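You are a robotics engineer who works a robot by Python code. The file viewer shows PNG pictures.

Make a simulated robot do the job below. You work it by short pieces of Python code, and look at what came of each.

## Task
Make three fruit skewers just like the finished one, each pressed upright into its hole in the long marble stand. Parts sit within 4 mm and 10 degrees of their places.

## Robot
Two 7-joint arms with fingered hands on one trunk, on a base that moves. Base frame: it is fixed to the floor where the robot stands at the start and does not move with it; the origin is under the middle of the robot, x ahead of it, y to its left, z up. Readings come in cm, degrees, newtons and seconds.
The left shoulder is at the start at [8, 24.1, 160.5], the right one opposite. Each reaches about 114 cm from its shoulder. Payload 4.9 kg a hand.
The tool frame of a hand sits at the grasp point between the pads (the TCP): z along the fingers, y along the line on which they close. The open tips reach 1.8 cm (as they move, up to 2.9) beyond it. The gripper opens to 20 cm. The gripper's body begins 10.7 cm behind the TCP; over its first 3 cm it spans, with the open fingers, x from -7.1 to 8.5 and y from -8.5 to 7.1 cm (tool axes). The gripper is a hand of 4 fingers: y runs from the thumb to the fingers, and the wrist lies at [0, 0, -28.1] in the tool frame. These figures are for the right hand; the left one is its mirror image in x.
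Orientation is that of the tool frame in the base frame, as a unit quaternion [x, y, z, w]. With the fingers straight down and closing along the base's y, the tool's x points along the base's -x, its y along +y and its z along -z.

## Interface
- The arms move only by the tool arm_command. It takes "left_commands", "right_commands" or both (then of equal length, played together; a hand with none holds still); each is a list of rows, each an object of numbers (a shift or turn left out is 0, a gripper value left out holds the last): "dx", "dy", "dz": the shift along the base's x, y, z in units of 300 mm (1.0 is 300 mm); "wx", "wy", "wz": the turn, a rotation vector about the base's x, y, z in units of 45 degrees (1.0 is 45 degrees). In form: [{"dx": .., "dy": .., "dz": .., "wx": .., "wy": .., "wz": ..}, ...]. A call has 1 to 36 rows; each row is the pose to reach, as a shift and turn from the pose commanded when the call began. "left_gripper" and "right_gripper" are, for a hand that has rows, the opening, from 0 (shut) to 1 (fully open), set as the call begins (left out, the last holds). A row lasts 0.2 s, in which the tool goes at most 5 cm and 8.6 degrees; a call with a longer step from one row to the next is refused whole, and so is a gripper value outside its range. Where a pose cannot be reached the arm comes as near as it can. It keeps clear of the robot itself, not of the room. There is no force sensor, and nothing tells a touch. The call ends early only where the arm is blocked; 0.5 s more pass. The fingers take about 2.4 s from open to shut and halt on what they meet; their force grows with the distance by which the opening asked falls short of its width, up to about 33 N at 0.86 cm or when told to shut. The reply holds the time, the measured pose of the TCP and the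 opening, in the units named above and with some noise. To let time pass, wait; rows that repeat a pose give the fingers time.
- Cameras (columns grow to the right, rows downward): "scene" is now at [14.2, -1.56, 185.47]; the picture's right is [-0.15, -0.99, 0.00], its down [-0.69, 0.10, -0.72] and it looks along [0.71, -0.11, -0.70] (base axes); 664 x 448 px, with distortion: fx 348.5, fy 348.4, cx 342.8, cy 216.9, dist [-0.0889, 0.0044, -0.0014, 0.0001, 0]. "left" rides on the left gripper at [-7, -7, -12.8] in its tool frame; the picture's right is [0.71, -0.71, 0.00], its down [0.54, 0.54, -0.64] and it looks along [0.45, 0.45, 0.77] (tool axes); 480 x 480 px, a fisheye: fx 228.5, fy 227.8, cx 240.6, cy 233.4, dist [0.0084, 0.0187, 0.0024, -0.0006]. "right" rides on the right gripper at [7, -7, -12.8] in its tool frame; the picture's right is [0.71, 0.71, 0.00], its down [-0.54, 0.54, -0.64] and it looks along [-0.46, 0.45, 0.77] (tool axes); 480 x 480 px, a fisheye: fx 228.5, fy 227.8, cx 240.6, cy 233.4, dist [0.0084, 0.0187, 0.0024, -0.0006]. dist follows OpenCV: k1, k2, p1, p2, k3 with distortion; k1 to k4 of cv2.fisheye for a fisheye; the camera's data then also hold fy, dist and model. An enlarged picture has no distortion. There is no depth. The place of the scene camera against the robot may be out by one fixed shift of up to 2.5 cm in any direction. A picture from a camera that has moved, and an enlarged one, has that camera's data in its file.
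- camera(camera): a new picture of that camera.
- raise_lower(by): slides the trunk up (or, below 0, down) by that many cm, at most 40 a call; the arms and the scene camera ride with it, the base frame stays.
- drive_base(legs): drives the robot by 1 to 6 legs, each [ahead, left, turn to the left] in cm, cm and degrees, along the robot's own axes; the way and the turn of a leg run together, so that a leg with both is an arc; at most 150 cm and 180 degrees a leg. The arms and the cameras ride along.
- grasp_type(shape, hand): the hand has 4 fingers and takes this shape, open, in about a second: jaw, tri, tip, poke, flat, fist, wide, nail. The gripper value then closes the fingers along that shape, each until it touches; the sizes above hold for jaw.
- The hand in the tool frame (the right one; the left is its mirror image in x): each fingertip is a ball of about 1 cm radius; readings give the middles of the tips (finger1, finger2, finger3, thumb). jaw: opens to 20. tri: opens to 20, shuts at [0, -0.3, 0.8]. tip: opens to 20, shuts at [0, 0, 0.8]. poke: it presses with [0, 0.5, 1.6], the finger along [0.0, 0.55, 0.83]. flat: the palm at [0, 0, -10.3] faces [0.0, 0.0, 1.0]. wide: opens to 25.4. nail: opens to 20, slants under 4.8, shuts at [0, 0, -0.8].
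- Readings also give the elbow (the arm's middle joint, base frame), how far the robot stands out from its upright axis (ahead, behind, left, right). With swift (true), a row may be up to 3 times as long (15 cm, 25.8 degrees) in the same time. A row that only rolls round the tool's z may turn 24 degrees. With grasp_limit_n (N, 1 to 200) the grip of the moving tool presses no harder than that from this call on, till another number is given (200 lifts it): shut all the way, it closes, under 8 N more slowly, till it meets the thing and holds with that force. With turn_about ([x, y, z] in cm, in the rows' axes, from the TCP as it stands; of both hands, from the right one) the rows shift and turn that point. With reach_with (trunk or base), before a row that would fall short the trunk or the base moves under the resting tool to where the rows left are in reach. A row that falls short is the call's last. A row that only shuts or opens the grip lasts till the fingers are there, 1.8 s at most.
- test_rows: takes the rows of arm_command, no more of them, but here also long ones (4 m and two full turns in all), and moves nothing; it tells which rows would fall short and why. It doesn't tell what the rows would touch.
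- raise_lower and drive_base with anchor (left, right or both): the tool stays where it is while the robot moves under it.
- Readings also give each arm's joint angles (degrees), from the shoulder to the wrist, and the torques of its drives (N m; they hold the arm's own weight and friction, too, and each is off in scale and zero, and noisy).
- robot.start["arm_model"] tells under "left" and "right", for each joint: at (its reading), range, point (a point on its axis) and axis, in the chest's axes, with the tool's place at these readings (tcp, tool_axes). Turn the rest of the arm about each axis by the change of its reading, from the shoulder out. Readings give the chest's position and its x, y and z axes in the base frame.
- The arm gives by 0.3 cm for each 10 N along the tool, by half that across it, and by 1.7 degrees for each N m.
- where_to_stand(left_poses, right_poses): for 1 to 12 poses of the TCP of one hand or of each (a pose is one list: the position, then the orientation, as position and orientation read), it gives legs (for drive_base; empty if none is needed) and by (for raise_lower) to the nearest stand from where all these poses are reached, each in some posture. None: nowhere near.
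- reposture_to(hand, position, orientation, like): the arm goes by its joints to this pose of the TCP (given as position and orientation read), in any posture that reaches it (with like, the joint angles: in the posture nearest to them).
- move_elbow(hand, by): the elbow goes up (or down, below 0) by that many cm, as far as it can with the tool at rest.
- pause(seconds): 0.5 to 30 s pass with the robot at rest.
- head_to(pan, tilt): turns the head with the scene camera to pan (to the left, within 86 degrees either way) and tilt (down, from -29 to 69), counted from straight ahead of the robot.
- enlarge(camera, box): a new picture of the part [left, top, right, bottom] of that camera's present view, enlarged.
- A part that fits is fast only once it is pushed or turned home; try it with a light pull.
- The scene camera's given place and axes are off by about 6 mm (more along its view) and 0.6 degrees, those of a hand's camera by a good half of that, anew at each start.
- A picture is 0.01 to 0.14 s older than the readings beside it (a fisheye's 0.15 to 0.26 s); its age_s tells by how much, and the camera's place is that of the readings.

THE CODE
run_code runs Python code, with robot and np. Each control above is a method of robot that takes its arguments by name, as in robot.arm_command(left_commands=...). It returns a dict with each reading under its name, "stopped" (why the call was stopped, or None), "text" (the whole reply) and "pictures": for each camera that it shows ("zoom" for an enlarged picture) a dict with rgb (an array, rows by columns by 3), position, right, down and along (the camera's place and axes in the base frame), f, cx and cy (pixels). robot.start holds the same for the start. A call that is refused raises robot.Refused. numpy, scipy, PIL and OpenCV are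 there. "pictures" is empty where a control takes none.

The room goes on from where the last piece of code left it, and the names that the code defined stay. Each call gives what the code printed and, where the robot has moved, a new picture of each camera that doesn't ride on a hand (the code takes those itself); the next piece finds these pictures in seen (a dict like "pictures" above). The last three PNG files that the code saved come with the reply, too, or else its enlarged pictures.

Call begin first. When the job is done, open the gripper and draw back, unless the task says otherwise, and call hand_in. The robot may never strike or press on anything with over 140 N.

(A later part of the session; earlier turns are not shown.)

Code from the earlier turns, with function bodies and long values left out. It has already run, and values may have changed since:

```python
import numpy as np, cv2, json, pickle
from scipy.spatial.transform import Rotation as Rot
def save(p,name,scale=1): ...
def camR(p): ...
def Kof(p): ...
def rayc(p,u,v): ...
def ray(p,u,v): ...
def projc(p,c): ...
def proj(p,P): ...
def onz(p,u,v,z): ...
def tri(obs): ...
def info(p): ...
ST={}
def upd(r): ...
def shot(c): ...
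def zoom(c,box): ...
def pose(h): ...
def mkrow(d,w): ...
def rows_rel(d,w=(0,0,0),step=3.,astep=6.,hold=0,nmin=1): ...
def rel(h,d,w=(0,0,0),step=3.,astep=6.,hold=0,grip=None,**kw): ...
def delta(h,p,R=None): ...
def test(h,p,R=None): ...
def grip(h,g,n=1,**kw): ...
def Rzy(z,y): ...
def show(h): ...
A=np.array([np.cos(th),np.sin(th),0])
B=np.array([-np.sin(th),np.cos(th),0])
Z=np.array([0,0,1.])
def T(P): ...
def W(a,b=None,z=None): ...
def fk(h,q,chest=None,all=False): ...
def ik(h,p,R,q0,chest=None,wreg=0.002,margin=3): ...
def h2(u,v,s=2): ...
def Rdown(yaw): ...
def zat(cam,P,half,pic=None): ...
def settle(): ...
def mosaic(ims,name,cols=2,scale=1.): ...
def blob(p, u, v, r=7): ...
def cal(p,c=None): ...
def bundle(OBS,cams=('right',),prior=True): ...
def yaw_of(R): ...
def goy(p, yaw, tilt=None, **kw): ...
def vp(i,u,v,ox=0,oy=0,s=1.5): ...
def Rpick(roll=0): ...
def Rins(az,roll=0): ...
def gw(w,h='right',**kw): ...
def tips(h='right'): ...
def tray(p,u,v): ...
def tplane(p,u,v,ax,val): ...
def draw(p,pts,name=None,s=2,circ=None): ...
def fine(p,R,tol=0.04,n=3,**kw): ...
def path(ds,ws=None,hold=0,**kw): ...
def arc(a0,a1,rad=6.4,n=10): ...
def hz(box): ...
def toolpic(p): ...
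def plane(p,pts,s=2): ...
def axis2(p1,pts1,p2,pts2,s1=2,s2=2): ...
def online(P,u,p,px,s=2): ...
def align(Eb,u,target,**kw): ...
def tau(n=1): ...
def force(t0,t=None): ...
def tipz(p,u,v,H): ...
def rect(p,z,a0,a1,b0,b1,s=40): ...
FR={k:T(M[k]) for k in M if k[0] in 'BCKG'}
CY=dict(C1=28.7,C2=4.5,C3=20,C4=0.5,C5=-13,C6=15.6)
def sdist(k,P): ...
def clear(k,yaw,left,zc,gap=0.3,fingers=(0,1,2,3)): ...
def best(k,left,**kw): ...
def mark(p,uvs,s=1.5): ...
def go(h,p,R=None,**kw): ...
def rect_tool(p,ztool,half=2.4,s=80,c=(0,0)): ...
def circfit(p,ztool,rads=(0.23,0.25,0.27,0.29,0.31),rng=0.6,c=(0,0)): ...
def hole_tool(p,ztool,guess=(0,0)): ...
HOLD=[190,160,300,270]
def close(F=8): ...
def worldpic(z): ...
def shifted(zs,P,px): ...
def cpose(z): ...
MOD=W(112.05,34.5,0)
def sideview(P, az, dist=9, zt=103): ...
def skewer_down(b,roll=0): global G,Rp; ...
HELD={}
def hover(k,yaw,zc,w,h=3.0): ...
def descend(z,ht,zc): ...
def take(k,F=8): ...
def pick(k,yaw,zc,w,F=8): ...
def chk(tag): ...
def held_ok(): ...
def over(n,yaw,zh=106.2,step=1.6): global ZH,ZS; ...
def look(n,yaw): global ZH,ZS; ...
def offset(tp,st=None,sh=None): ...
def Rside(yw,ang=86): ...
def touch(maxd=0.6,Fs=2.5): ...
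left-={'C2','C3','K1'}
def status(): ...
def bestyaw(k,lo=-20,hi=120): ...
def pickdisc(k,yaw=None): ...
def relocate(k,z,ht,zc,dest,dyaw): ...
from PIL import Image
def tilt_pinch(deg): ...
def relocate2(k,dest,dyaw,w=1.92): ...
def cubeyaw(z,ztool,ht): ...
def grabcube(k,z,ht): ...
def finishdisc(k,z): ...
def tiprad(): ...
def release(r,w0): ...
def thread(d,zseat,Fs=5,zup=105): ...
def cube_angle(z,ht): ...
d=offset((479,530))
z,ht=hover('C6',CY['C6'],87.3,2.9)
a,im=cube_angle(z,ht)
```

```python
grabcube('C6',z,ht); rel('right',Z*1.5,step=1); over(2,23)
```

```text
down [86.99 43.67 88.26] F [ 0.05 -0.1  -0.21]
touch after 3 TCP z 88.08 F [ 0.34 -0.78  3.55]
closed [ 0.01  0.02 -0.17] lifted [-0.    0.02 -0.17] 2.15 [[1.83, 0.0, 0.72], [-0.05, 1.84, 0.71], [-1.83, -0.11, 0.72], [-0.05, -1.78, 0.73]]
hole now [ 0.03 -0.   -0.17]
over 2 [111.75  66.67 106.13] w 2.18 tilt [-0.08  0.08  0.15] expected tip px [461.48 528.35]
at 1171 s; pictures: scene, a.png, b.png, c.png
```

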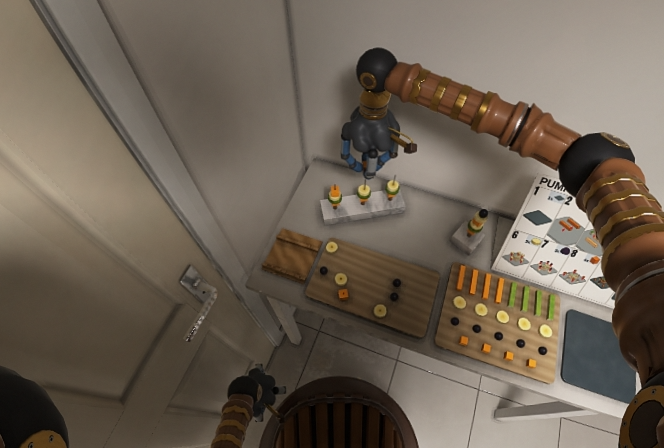

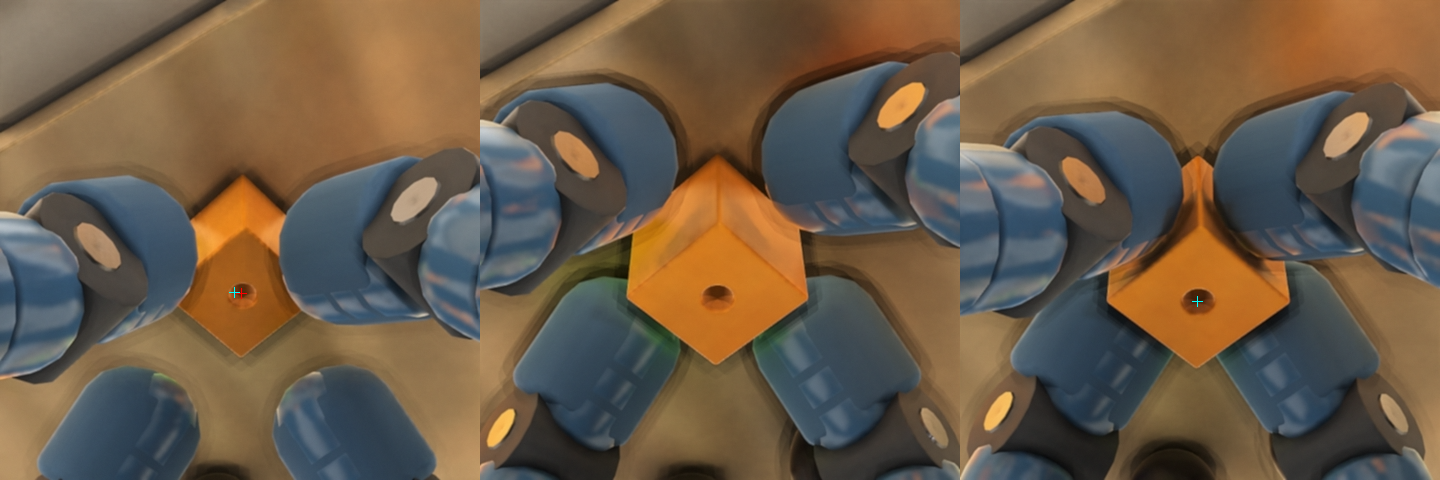

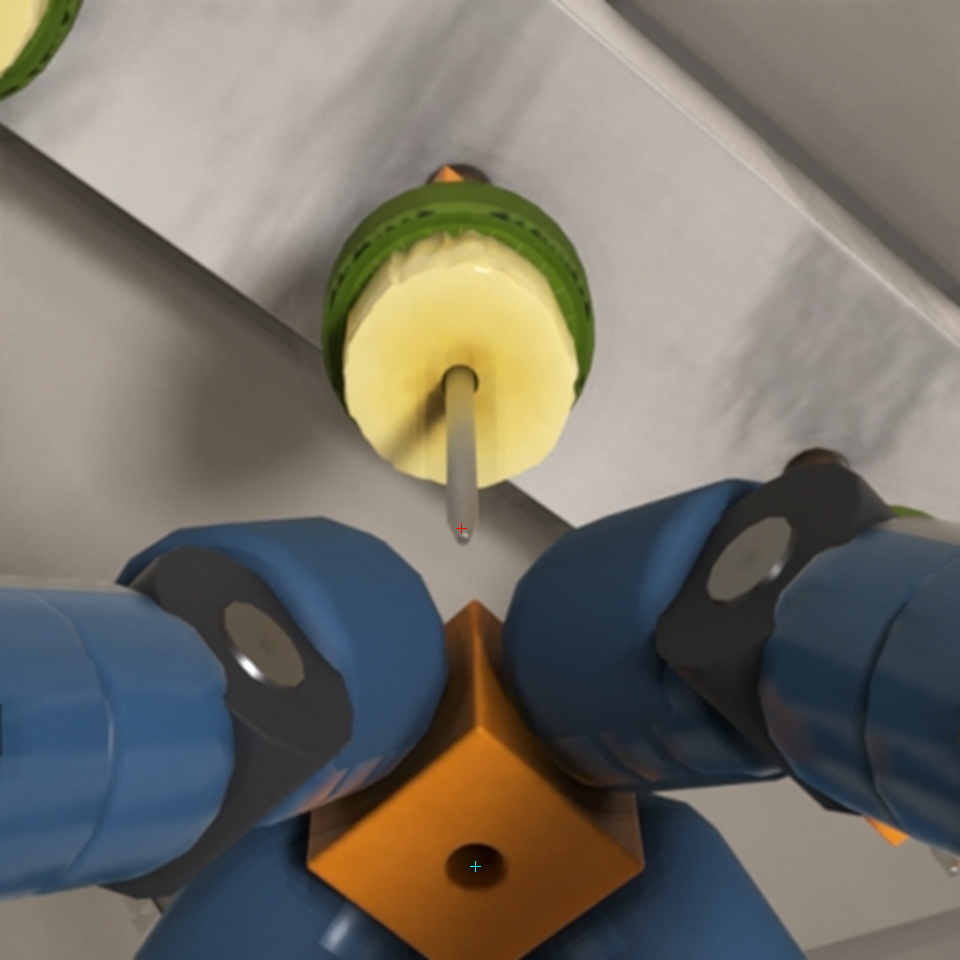

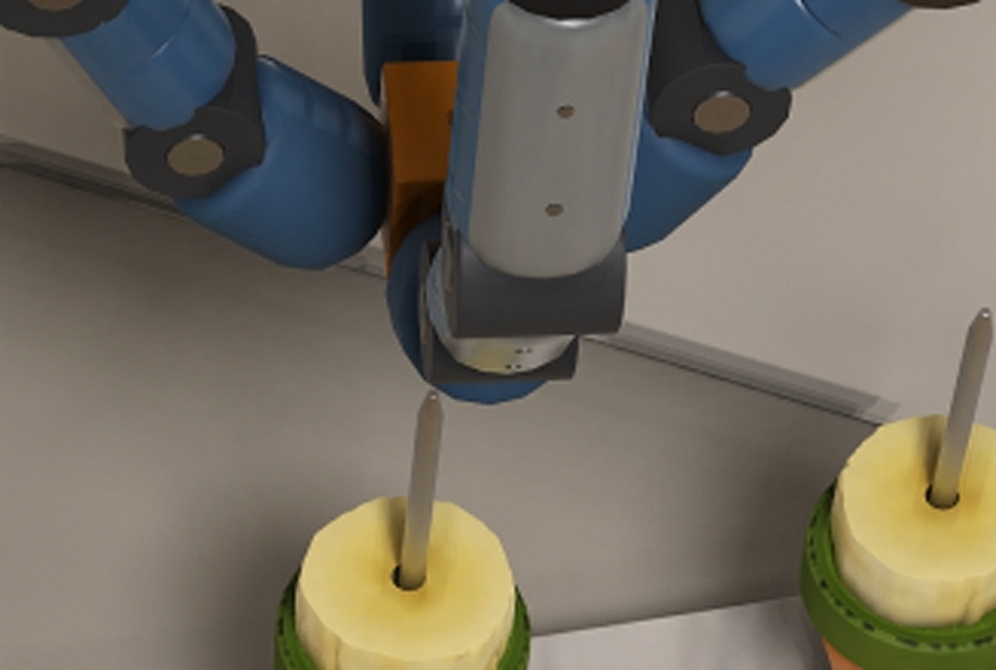

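```python
d=offset((463,538)); thread(d,95.2,5)
print([(round(float(c),2),j,y) for c,j,y in best('B2',left)[:8]])
print([(y,clear('B2',y,left,87.25,gap=0.25)) for y in range(60,76,2)])
z,ht=hover('B2',66,87.35,2*1.62+0.5); print(tiprad())
F=descend(z,ht,88.2); im=hz([150,100,340,290]); save(im,'b.png',1.6); mosaic([z['mark']],'a.png',1,1)
```

```text
by height [0.11 0.1  0.  ]
seated: bottom at 95.28 wanted 95.2 F [-0.55 -0.02  5.65]
  open 3.1 tip radii [2.55 2.52 2.49 2.5 ]
[(0.03, 'G1', 65), (0.03, 'C1', -25), (-0.22, 'G1', 70), (-0.22, 'G1', -20), (-0.26, 'C1', 60), (-0.26, 'C1', -30), (-0.42, 'G1', 75), (-0.42, 'G1', -15)]
[(60, (np.float64(-0.26442884432764835), 'C1')), (62, (np.float64(-0.14346881643125953), 'C1')), (64, (np.float64(-0.022718387230284742), 'C1')), (66, (np.float64(0.004028653928364712), 'G1')), (68, (np.float64(-0.09756346142632832), 'G1')), (70, (np.float64(-0.19137855238589863), 'G1')), (72, (np.float64(-0.27806973687024317), 'G1')), (74, (np.float64(-0.35814210985126205), 'G1'))]
hover B2 [87.18 64.64 91.25] hole in tool [ 0.1  -0.    3.86] expected [ 0.04 -0.01  3.86] w 3.71
[2.84 2.83 2.87 2.86]
down [87.09 64.63 89.04] F [-0.08  0.    1.53]
at 1198 s; pictures: scene, d.png, b.png, a.png
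```

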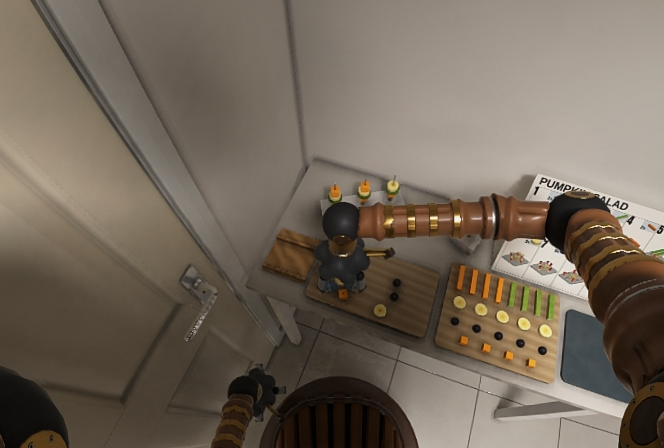

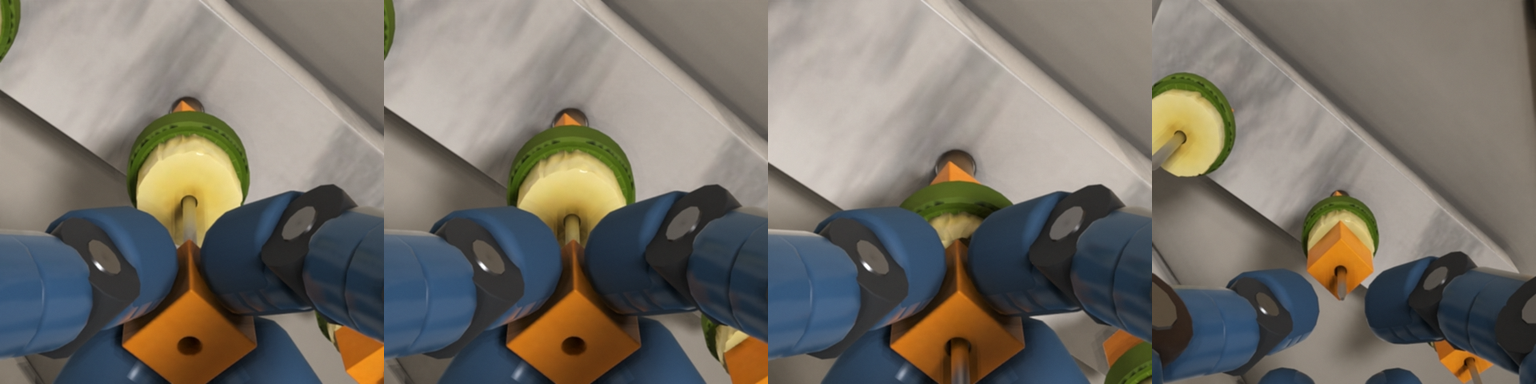

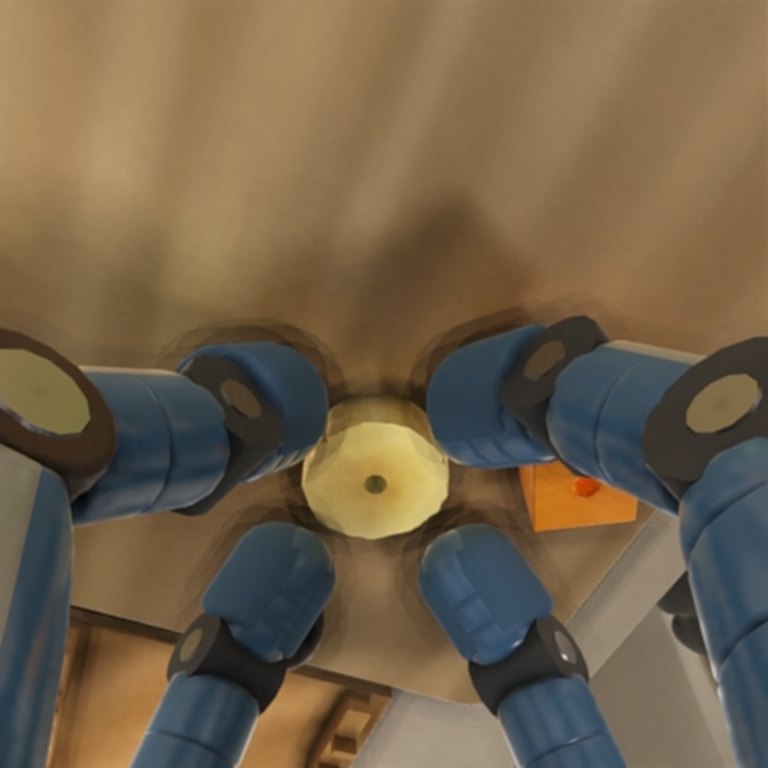

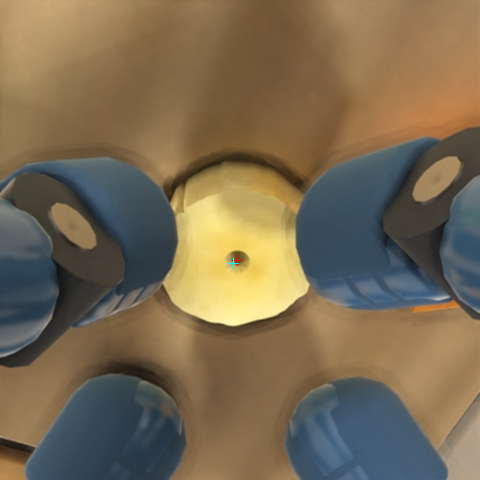

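```python
rel('right',Z*6,step=1.2); gw(9)
GV=[]
for yaw,P in ((66,W(87.5,68,94.5)),(-10,W(86.5,68,94.5))):
    goy(P,yaw); settle(); settle(); zz=zat('right',W(87.8,70,87.3),28); GV.append(zz)
zs=zat('scene',W(87.8,70,87.3),12)
mosaic(GV,'a.png',2,1.5); save(zs,'b.png',1)
```

```text
at 1207 s; pictures: scene, a.png, b.png
```

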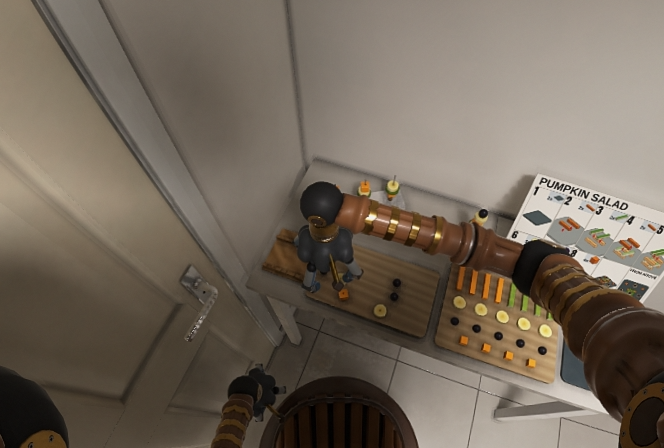

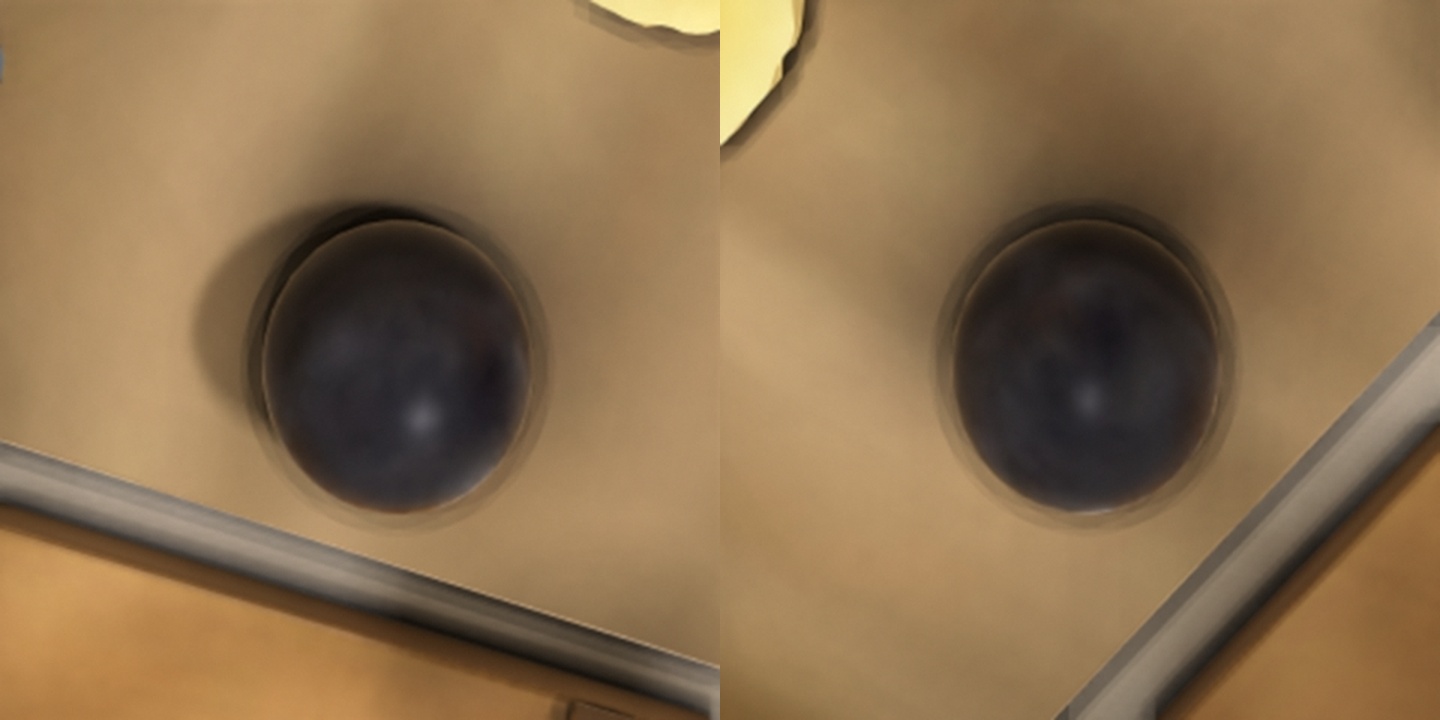

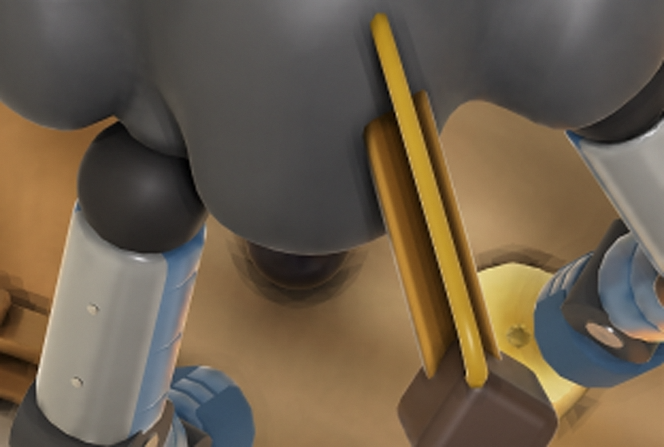

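```python
wps=[worldpic(g) for g in GV]
P,e=tri([(wps[0],*h2(397,366,1.5)),(wps[1],*h2(366,366,1.5))]); print(T(P),e)
for w,hw,hh in zip(wps,(135,134),(147,147)):
    v=P-w['position']; D=np.linalg.norm(v); el=np.degrees(np.arccos(-v[2]/D)); r=hw/1.5/w['f']*D; rr=hh/1.5/w['f']*D
    print('dist',D,'angle from vertical',el,'r',r,'r2',rr,'c',np.sqrt((rr**2-r**2*np.cos(np.radians(el))**2))/np.sin(np.radians(el)))
```

```text
[87.7  69.87 87.01] [0.06 0.06]
dist 23.312420241596897 angle from vertical 30.224858627491187 r 1.171740099264895 r2 1.2758947747551077 c 1.5423999637805406
dist 23.203255247683515 angle from vertical 30.961030076185693 r 1.1576142831786704 r2 1.2699201464721237 c 1.539531091343764
at 1207 s; pictures: none, as the robot has not moved
```

```python
FR['G1']=np.array([87.7,69.87,87.05]); print(best('B1',left)[:3],[ (y,clear('B1',y,left,87.25)) for y in (50,60,76)])
pickdisc('B1',55); over(1,76)
```

```text
[(np.float64(3.3657152973895754), 'G1', -40), (np.float64(3.241778379429833), 'G1', -45), (np.float64(3.0019417958364243), 'G1', 145)] [(50, (np.float64(2.993760148761772), 'B2')), (60, (np.float64(2.629891086633699), 'G1')), (76, (np.float64(1.542966685421424), 'G1'))]
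hover B1 [95.26 70.36 91.15] hole in tool [0.02 0.12 3.76] expected [-0.07  0.04  3.76] w 3.88
down [95.09 70.34 88.18] F [0.1  0.09 0.21]
touch after 2 TCP z 88.09 F [-1.2  -0.97  4.02]
closed [-0.04  0.02  0.67] lifted [-0.03  0.02  0.67] 3.13 [[2.24, -0.12, 0.7], [0.01, 2.38, 0.71], [-2.3, -0.1, 0.77], [0.0, -2.31, 0.63]]
hole now [-0.02  0.02  0.67]
over 1 [107.6   73.87 106.07] w 3.09 tilt [-0.16 -0.18 -0.05] expected tip px [477.94 541.26]
at 1229 s; pictures: scene, a.png, b.png, c.png
```

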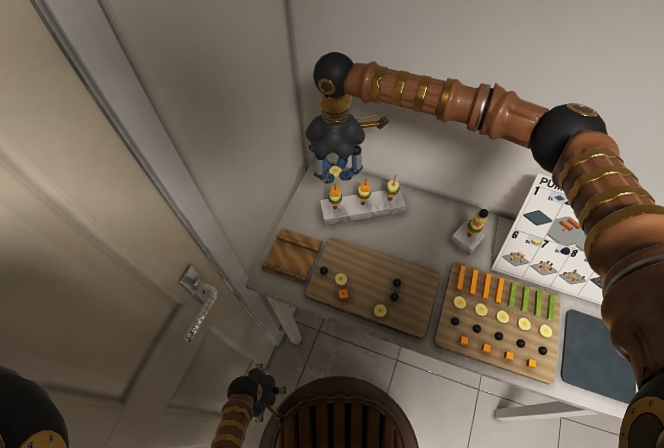

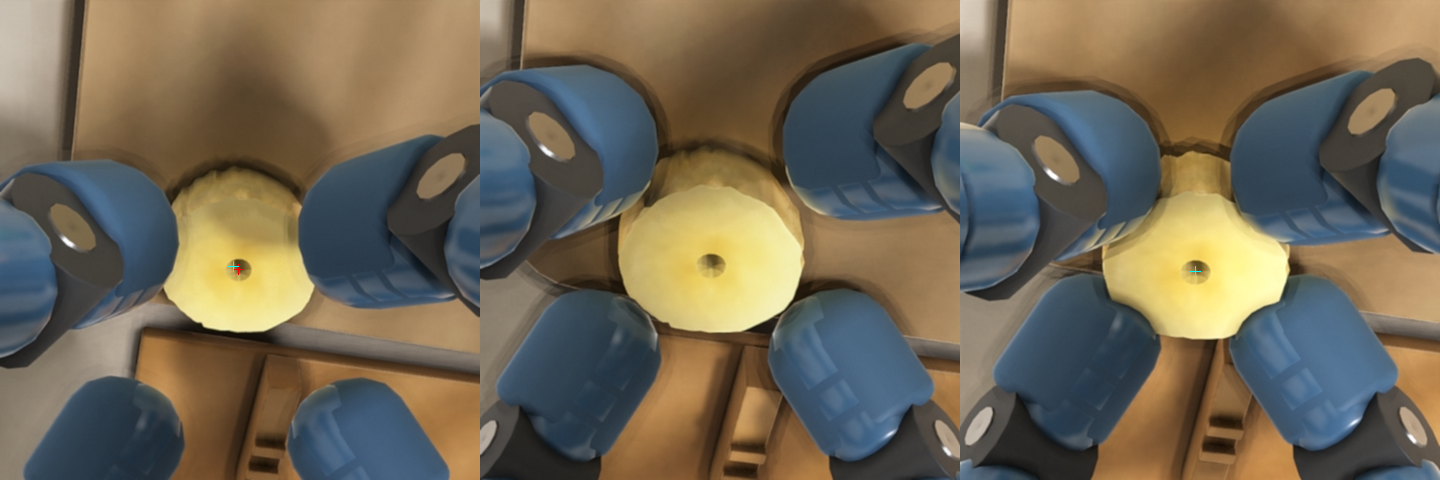

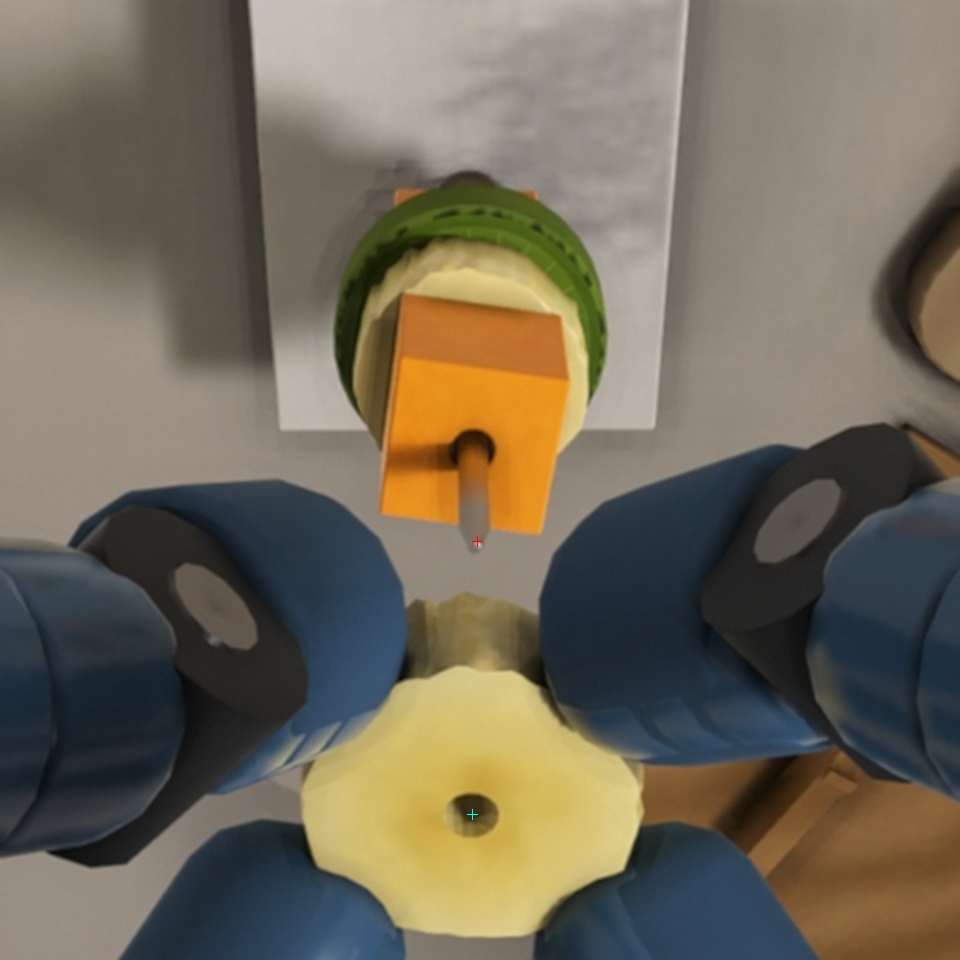

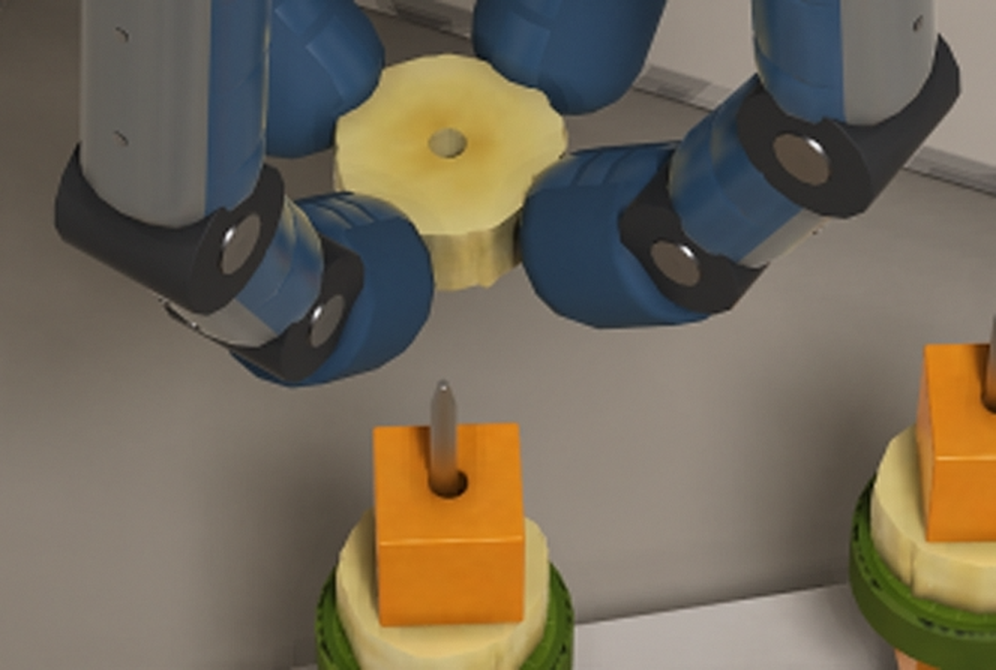

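```python
d=offset((476,547),(444,384),(447,143)); thread(d,97.4,5)
print(type(MOD), MOD.keys() if isinstance(MOD,dict) else len(MOD))
```

```text
by height [-0.16  0.08  0.  ]
by two views [-0.14  0.05  0.  ] z 100.02 [0. 0.]
seated: bottom at 97.44 wanted 97.4 F [-0.54  0.49  6.41]
  open 4.14 tip radii [3.04 2.93 2.99 2.93]
<class 'numpy.ndarray'> 3
at 1248 s; pictures: scene, d.png
```

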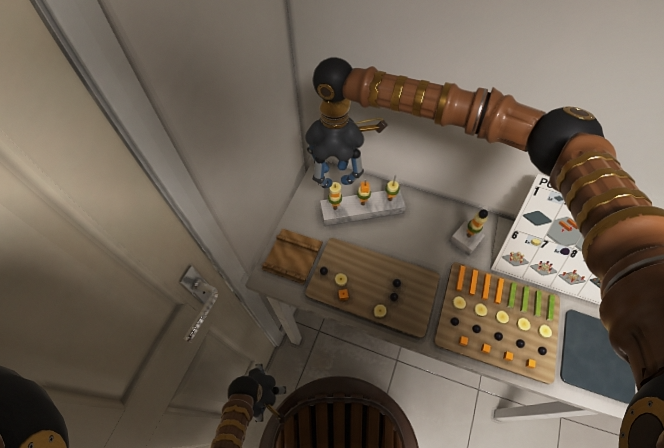

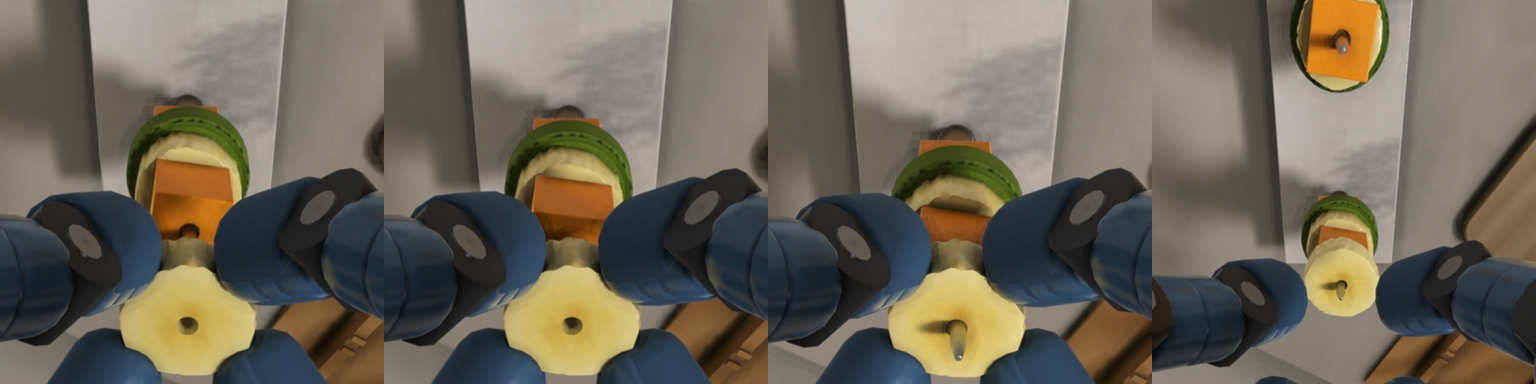

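```python
from scipy.optimize import minimize
from scipy.ndimage import map_coordinates
def avgpose(n=4):
    P=[];Q=[]
    for i in range(n):
        settle(); p,R=pose('right'); P.append(p); Q.append(R.as_quat())
    return np.mean(P,0),Rot.from_quat(Q).mean()
def outline(pic,C,r,c,n=90,ax=np.array([0,0,1.])):
    # silhouette of a spheroid
    S=np.eye(3)*r+np.outer(ax,ax)*(c-r); o=np.linalg.solve(S,pic['position']-C); D=np.linalg.norm(o); u=o/D
    e1=np.cross(u,[0,0,1.]); e1/=np.linalg.norm(e1); e2=np.cross(u,e1); t=np.linspace(0,2*np.pi,n,endpoint=False)
    X=u/D+np.sqrt(1-1/D**2)*(np.cos(t)[:,None]*e1+np.sin(t)[:,None]*e2)
    return proj(pic,C+X@S.T)
goy(W(97,68,105),60,grip=7/20.); GV=[]
for yaw in (50,135,-40):
    goy(W(87.7,69.87,92.5),yaw); settle(); tc=avgpose(); zz=hz([205,160,275,230]); zz['tcp']=tc; GV.append(zz)
ims=[]
for g in GV:
    w=worldpic(g); uv=outline(w,W(87.7,69.87,87.05),1.16,1.5,24); ims.append(mark(g,[(q,'red') for q in uv],1))
mosaic(ims,'a.png',3,1.1)
```

```text
at 1267 s; pictures: scene, a.png
```

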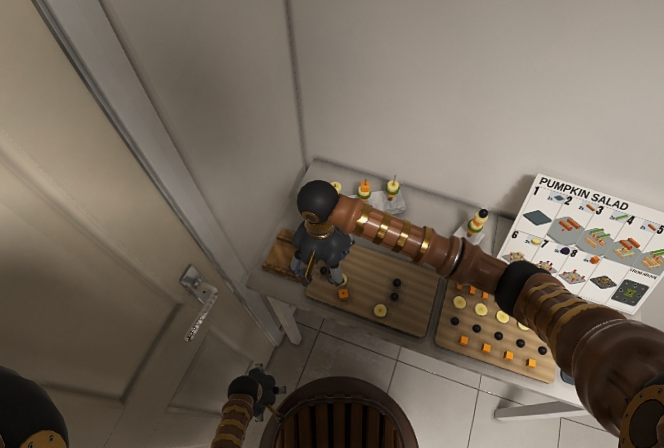

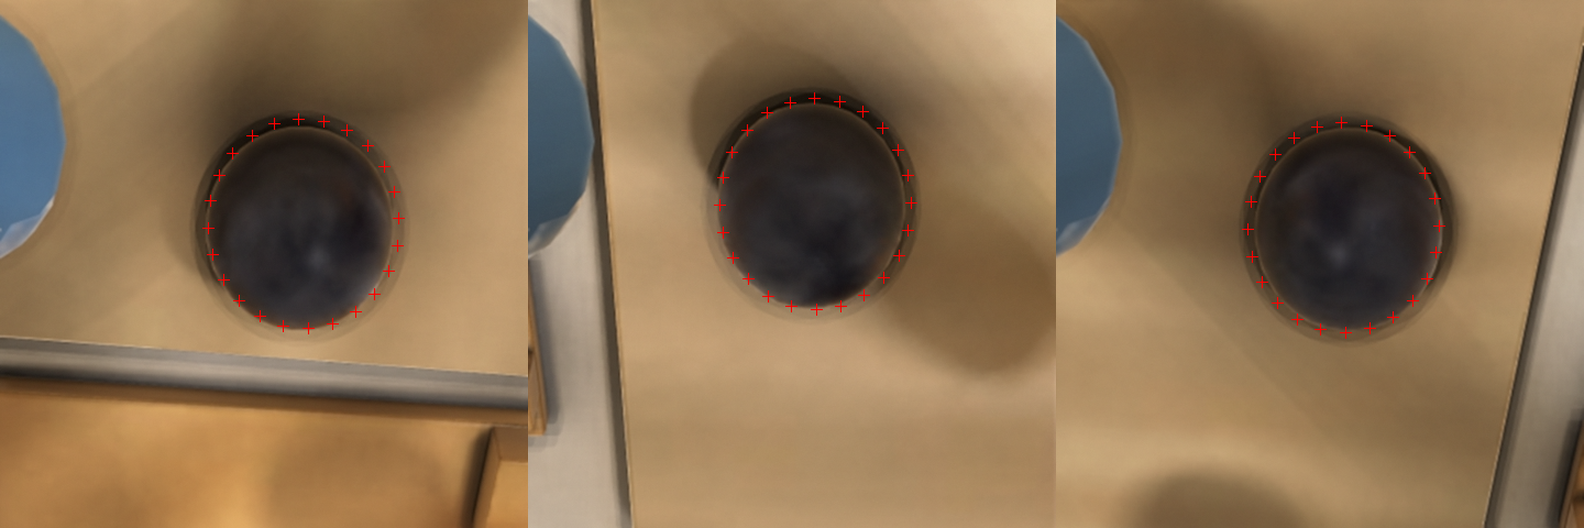

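```python
from scipy.optimize import least_squares
bx=np.array([[207,390,127,329],[194,376,104,307],[200,384,128,329]])/1.1
wps=[worldpic(g) for g in GV]
def bbox(w,C,r,c):
    uv=outline(w,C,r,c,120); return np.array([uv[:,0].min(),uv[:,0].max(),uv[:,1].min(),uv[:,1].max()])
s=least_squares(lambda x:np.concatenate([bbox(w,W(*x[:3]),x[3],x[4])-b for w,b in zip(wps,bx)]),[87.7,69.87,87.05,1.16,1.5]); print(s.x,s.fun)
# shallow side view of the grape
goy(W(87.7,69.87,95),40,grip=0.5)
az=85; dd=A*np.cos(np.radians(az))+B*np.sin(np.radians(az)); goy(W(87.7,69.87,93)-dd*16,az-45,grip=4/20.); settle(); tc=avgpose(2)
sv=zat('right',W(87.7,69.87,87.2),20); sv['tcp']=tc; w=worldpic(sv); v=W(87.7,69.87,87.2)-w['position']; print(np.degrees(np.arccos(-v[2]/np.linalg.norm(v))))
save(mark(sv,[(q,'red') for q in outline(w,W(*s.x[:3]),s.x[3],s.x[4],24)],2),'a.png')
```

```text
[87.72 69.92 87.07  1.11  1.46] [ 3.3   3.07  0.05 -0.62 -1.8  -0.24 -1.72 -1.53  0.04 -1.29  1.57  2.01]
55.123817506552356
at 1273 s; pictures: scene, a.png
```

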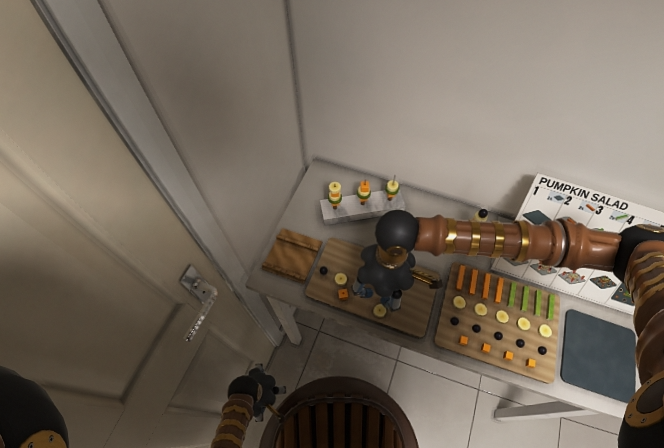

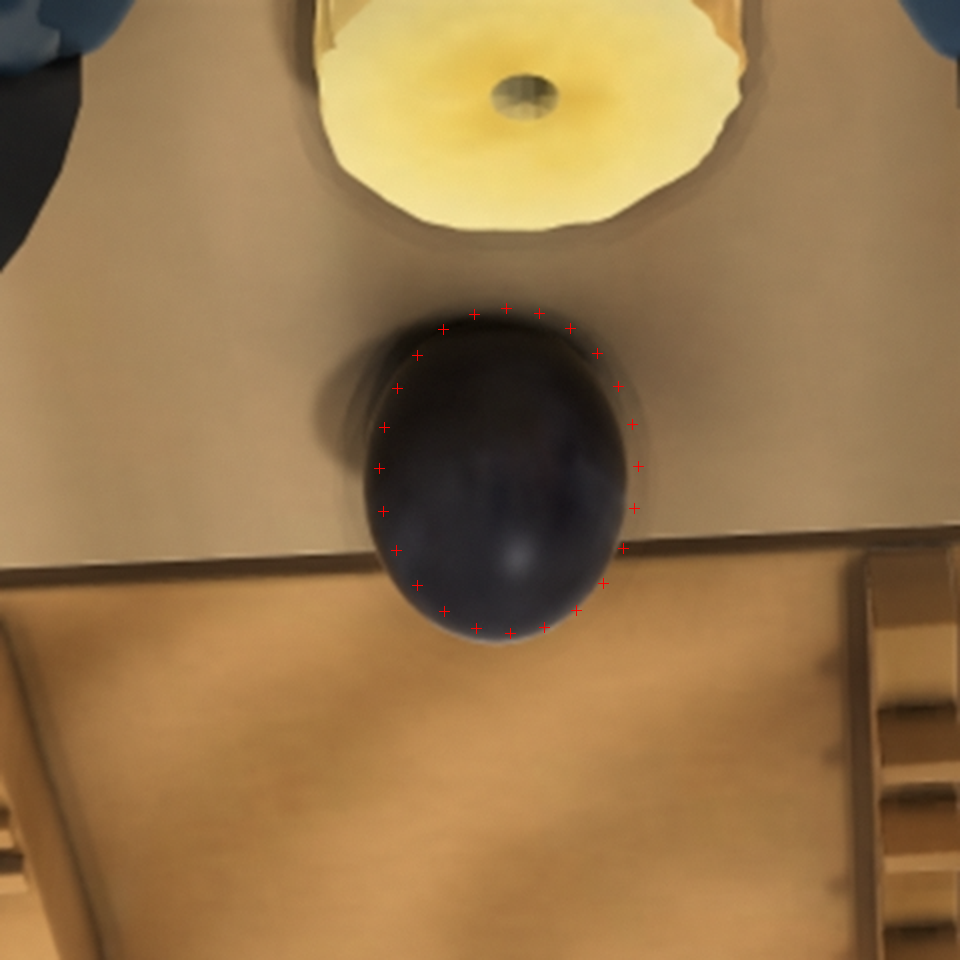

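```python
GR,GC,GZ=1.11,1.46,87.08
def grapefit(z,zt,guess=(0,0),rng=0.4):
    tp=toolpic(z); f=cv2.GaussianBlur(z['rgb'].astype(np.float32),(0,0),1.2)
    bl=f[...,2]-f[...,0]; finger=cv2.dilate((bl>22).astype(np.uint8),np.ones((5,5)))>0
    g=np.sqrt(f.mean(2)+2)
    def score(c,full=False):
        C=np.array([c[0],c[1],zt]); uv=outline(tp,C,GR,GC,72); ce=uv.mean(0); n=uv-ce; n/=np.linalg.norm(n,axis=1)[:,None]
        o=map_coordinates(g,(uv+2.5*n)[:,::-1].T,order=1); i=map_coordinates(g,(uv-2.5*n)[:,::-1].T,order=1)
        return np.sqrt(np.clip(np.abs(o-i),0,3)).mean()
    gs=np.arange(-rng,rng+.001,0.025); b=max((score((guess[0]+x,guess[1]+y)),guess[0]+x,guess[1]+y) for x in gs for y in gs)
    C=np.array([b[1],b[2],zt]); return C,mark(z,[(q,'red') for q in outline(tp,C,GR,GC,16)],1)
def hoverg(k,yaw,w=3.0):
    p0=pose('right')[0]; tgt=W(*FR[k][:2],92.0)
    if T(p0)[0]>101: goy(W(97,np.clip(T(p0)[1],52,68),max(p0[2],105)),(yaw_of(pose('right')[1])+yaw)/2,grip=5/20.)
    goy(np.r_[tgt[:2],96],yaw,grip=5/20.); goy(tgt,yaw,grip=5/20.,step=2); settle(); p,R=avgpose(3)
    z=hz([195,150,285,240]); z['p']=p; g=R.inv().apply(W(*FR[k][:2],GZ)-p)
    ht,z['mark']=grapefit(z,p[2]-GZ,g[:2]); print('hover',k,T(p),'grape in tool',ht,'expected',g); gw(w); settle(); return z,ht
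FR['G1']=np.array([87.72,69.92,GZ]); print([(y,clear('G1',y,left,87.3)) for y in (35,40,45,50)])
z,ht=hoverg('G1',42); assert np.linalg.norm(ht[:2])<0.35
descend(z,ht,87.45); p,R=avgpose(2); z1=hz(HOLD); h1,m1=grapefit(z1,p[2]-GZ); print(h1,tiprad()); mosaic([z['mark'],m1],'a.png',2,1.5)
```

```text
[(35, (np.float64(1.039531684642757), 'B2')), (40, (np.float64(1.1477895523396988), 'B2')), (45, (np.float64(0.9022096862171956), 'B2')), (50, (np.float64(0.66030189596836), 'B2'))]
hover G1 [87.67 69.97 91.93] grape in tool [ 0.   -0.32  4.85] expected [ 0.03 -0.07  4.85]
down [87.73 69.86 88.33] F [ 0.25 -0.3   0.58]
[0.05 0.   1.25] [2.53 2.53 2.49 2.52]
at 1283 s; pictures: scene, a.png
```

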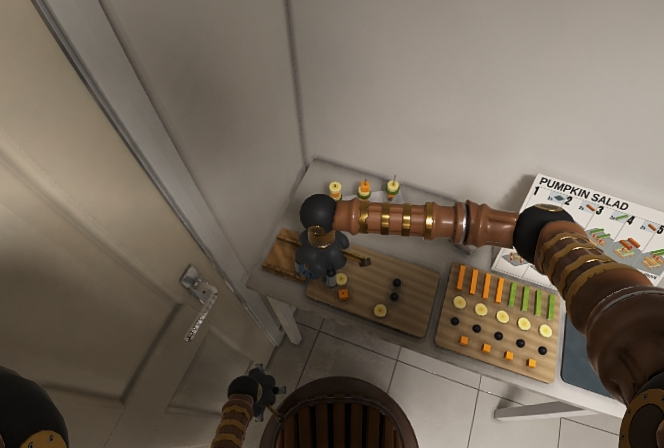

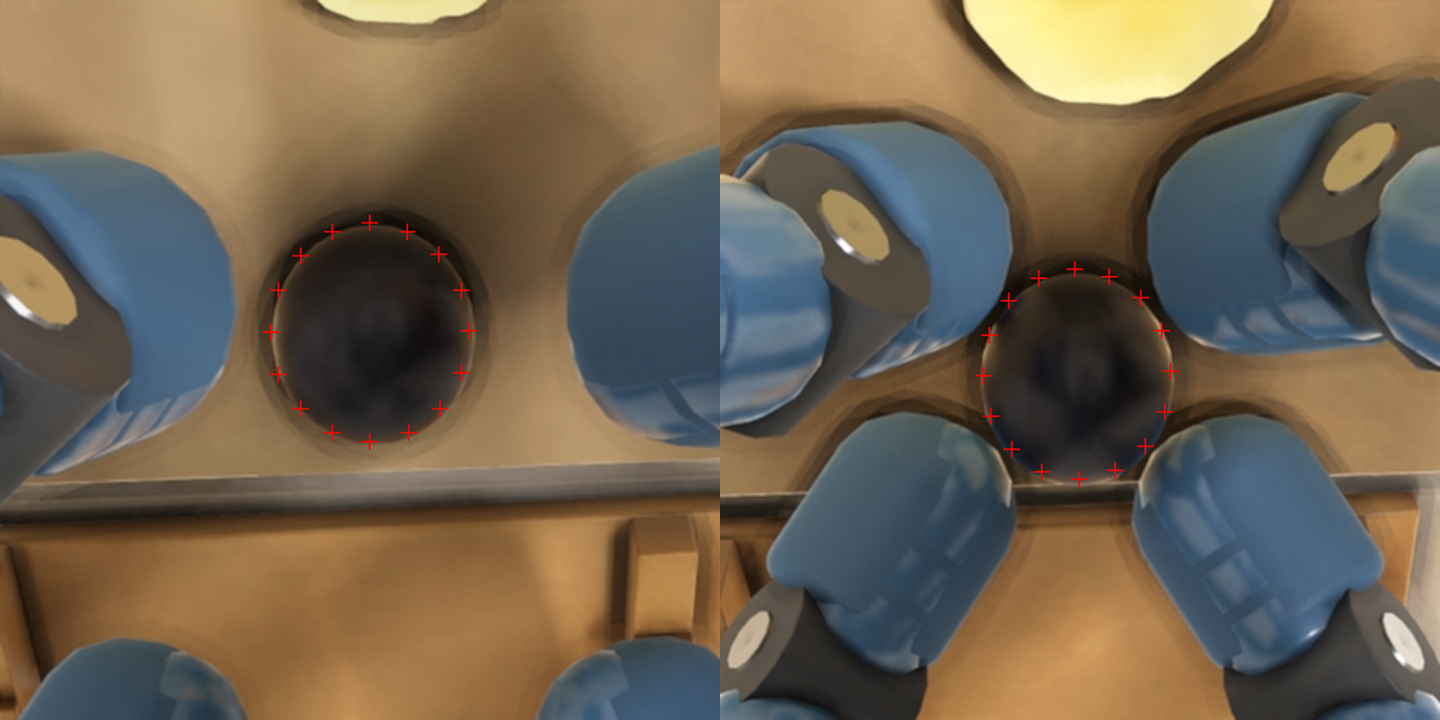

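```python
def grabg(k,w=1.92):
    z0,zz=touch(); assert 87.8<zz<88.35
    zt=1.03; h0,m0=grapefit(z0,zt); gw(w); settle(); h1,m1=grapefit(hz(HOLD),zt); print(ST['right_width'],ST['right_fingertips'])
    rel('right',Z*0.6,step=0.12); upd(robot.pause(seconds=2)); h2_,m2=grapefit(hz(HOLD),zt)
    print('before',h0,'closed',h1,'lifted',h2_,ST['right_width'],ST['right_fingertips']); mosaic([m0,m1,m2],'a.png',3,1.1)
    HELD.update(k=k,zc=zt,ztop=zt-GC,zbot=zt+1.0,ht=h2_)
grabg('G1')
```

```text
touch after 4 TCP z 88.1 F [-0.11 -0.65  3.58]
2.19 [[1.78, -0.02, 0.72], [-0.03, 1.78, 0.76], [-1.71, -0.02, 0.7], [0.0, -1.75, 0.71]]
before [0.05 0.03 1.03] closed [0.   0.33 1.03] lifted [-0.32  0.35  1.03] 2.21 [[1.78, -0.02, 0.72], [-0.03, 1.78, 0.76], [-1.75, 0.0, 0.67], [0.0, -1.75, 0.71]]
at 1292 s; pictures: scene, a.png
```

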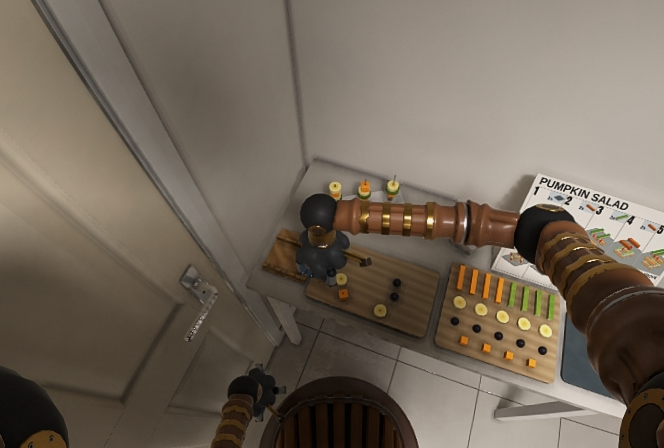

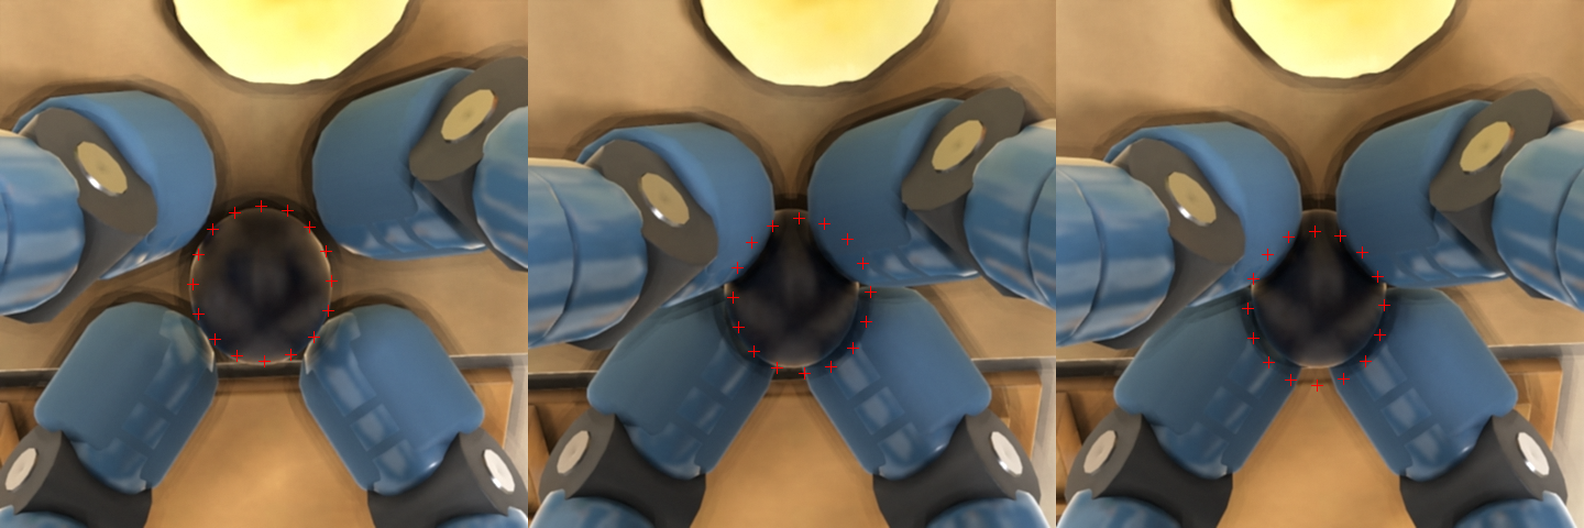

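```python
def tipcentre(n=3):
    o=[]
    for i in range(n):
        settle(); t=np.array(ST['right_fingertips']); o.append([(t[0,0]+t[2,0])/2,(t[1,1]+t[3,1])/2,t[:,2].mean()])
    return np.mean(o,0)
tc=tipcentre(); print(tc); HELD['ht']=np.array([tc[0],tc[1],HELD['zc']]); left.discard('G1')
rel('right',Z*3,step=0.8); over(1,76,step=1.3); print(tipcentre())
save(hz([215,195,270,250]),'a.png',1.5)
```

```text
[0.02 0.02 0.71]
over 1 [107.37  73.87 106.26] w 2.18 tilt [0.12 0.47 0.27] expected tip px [455.64 521.19]
[-0.01  0.03  0.63]
at 1306 s; pictures: scene, b.png, c.png, a.png
```

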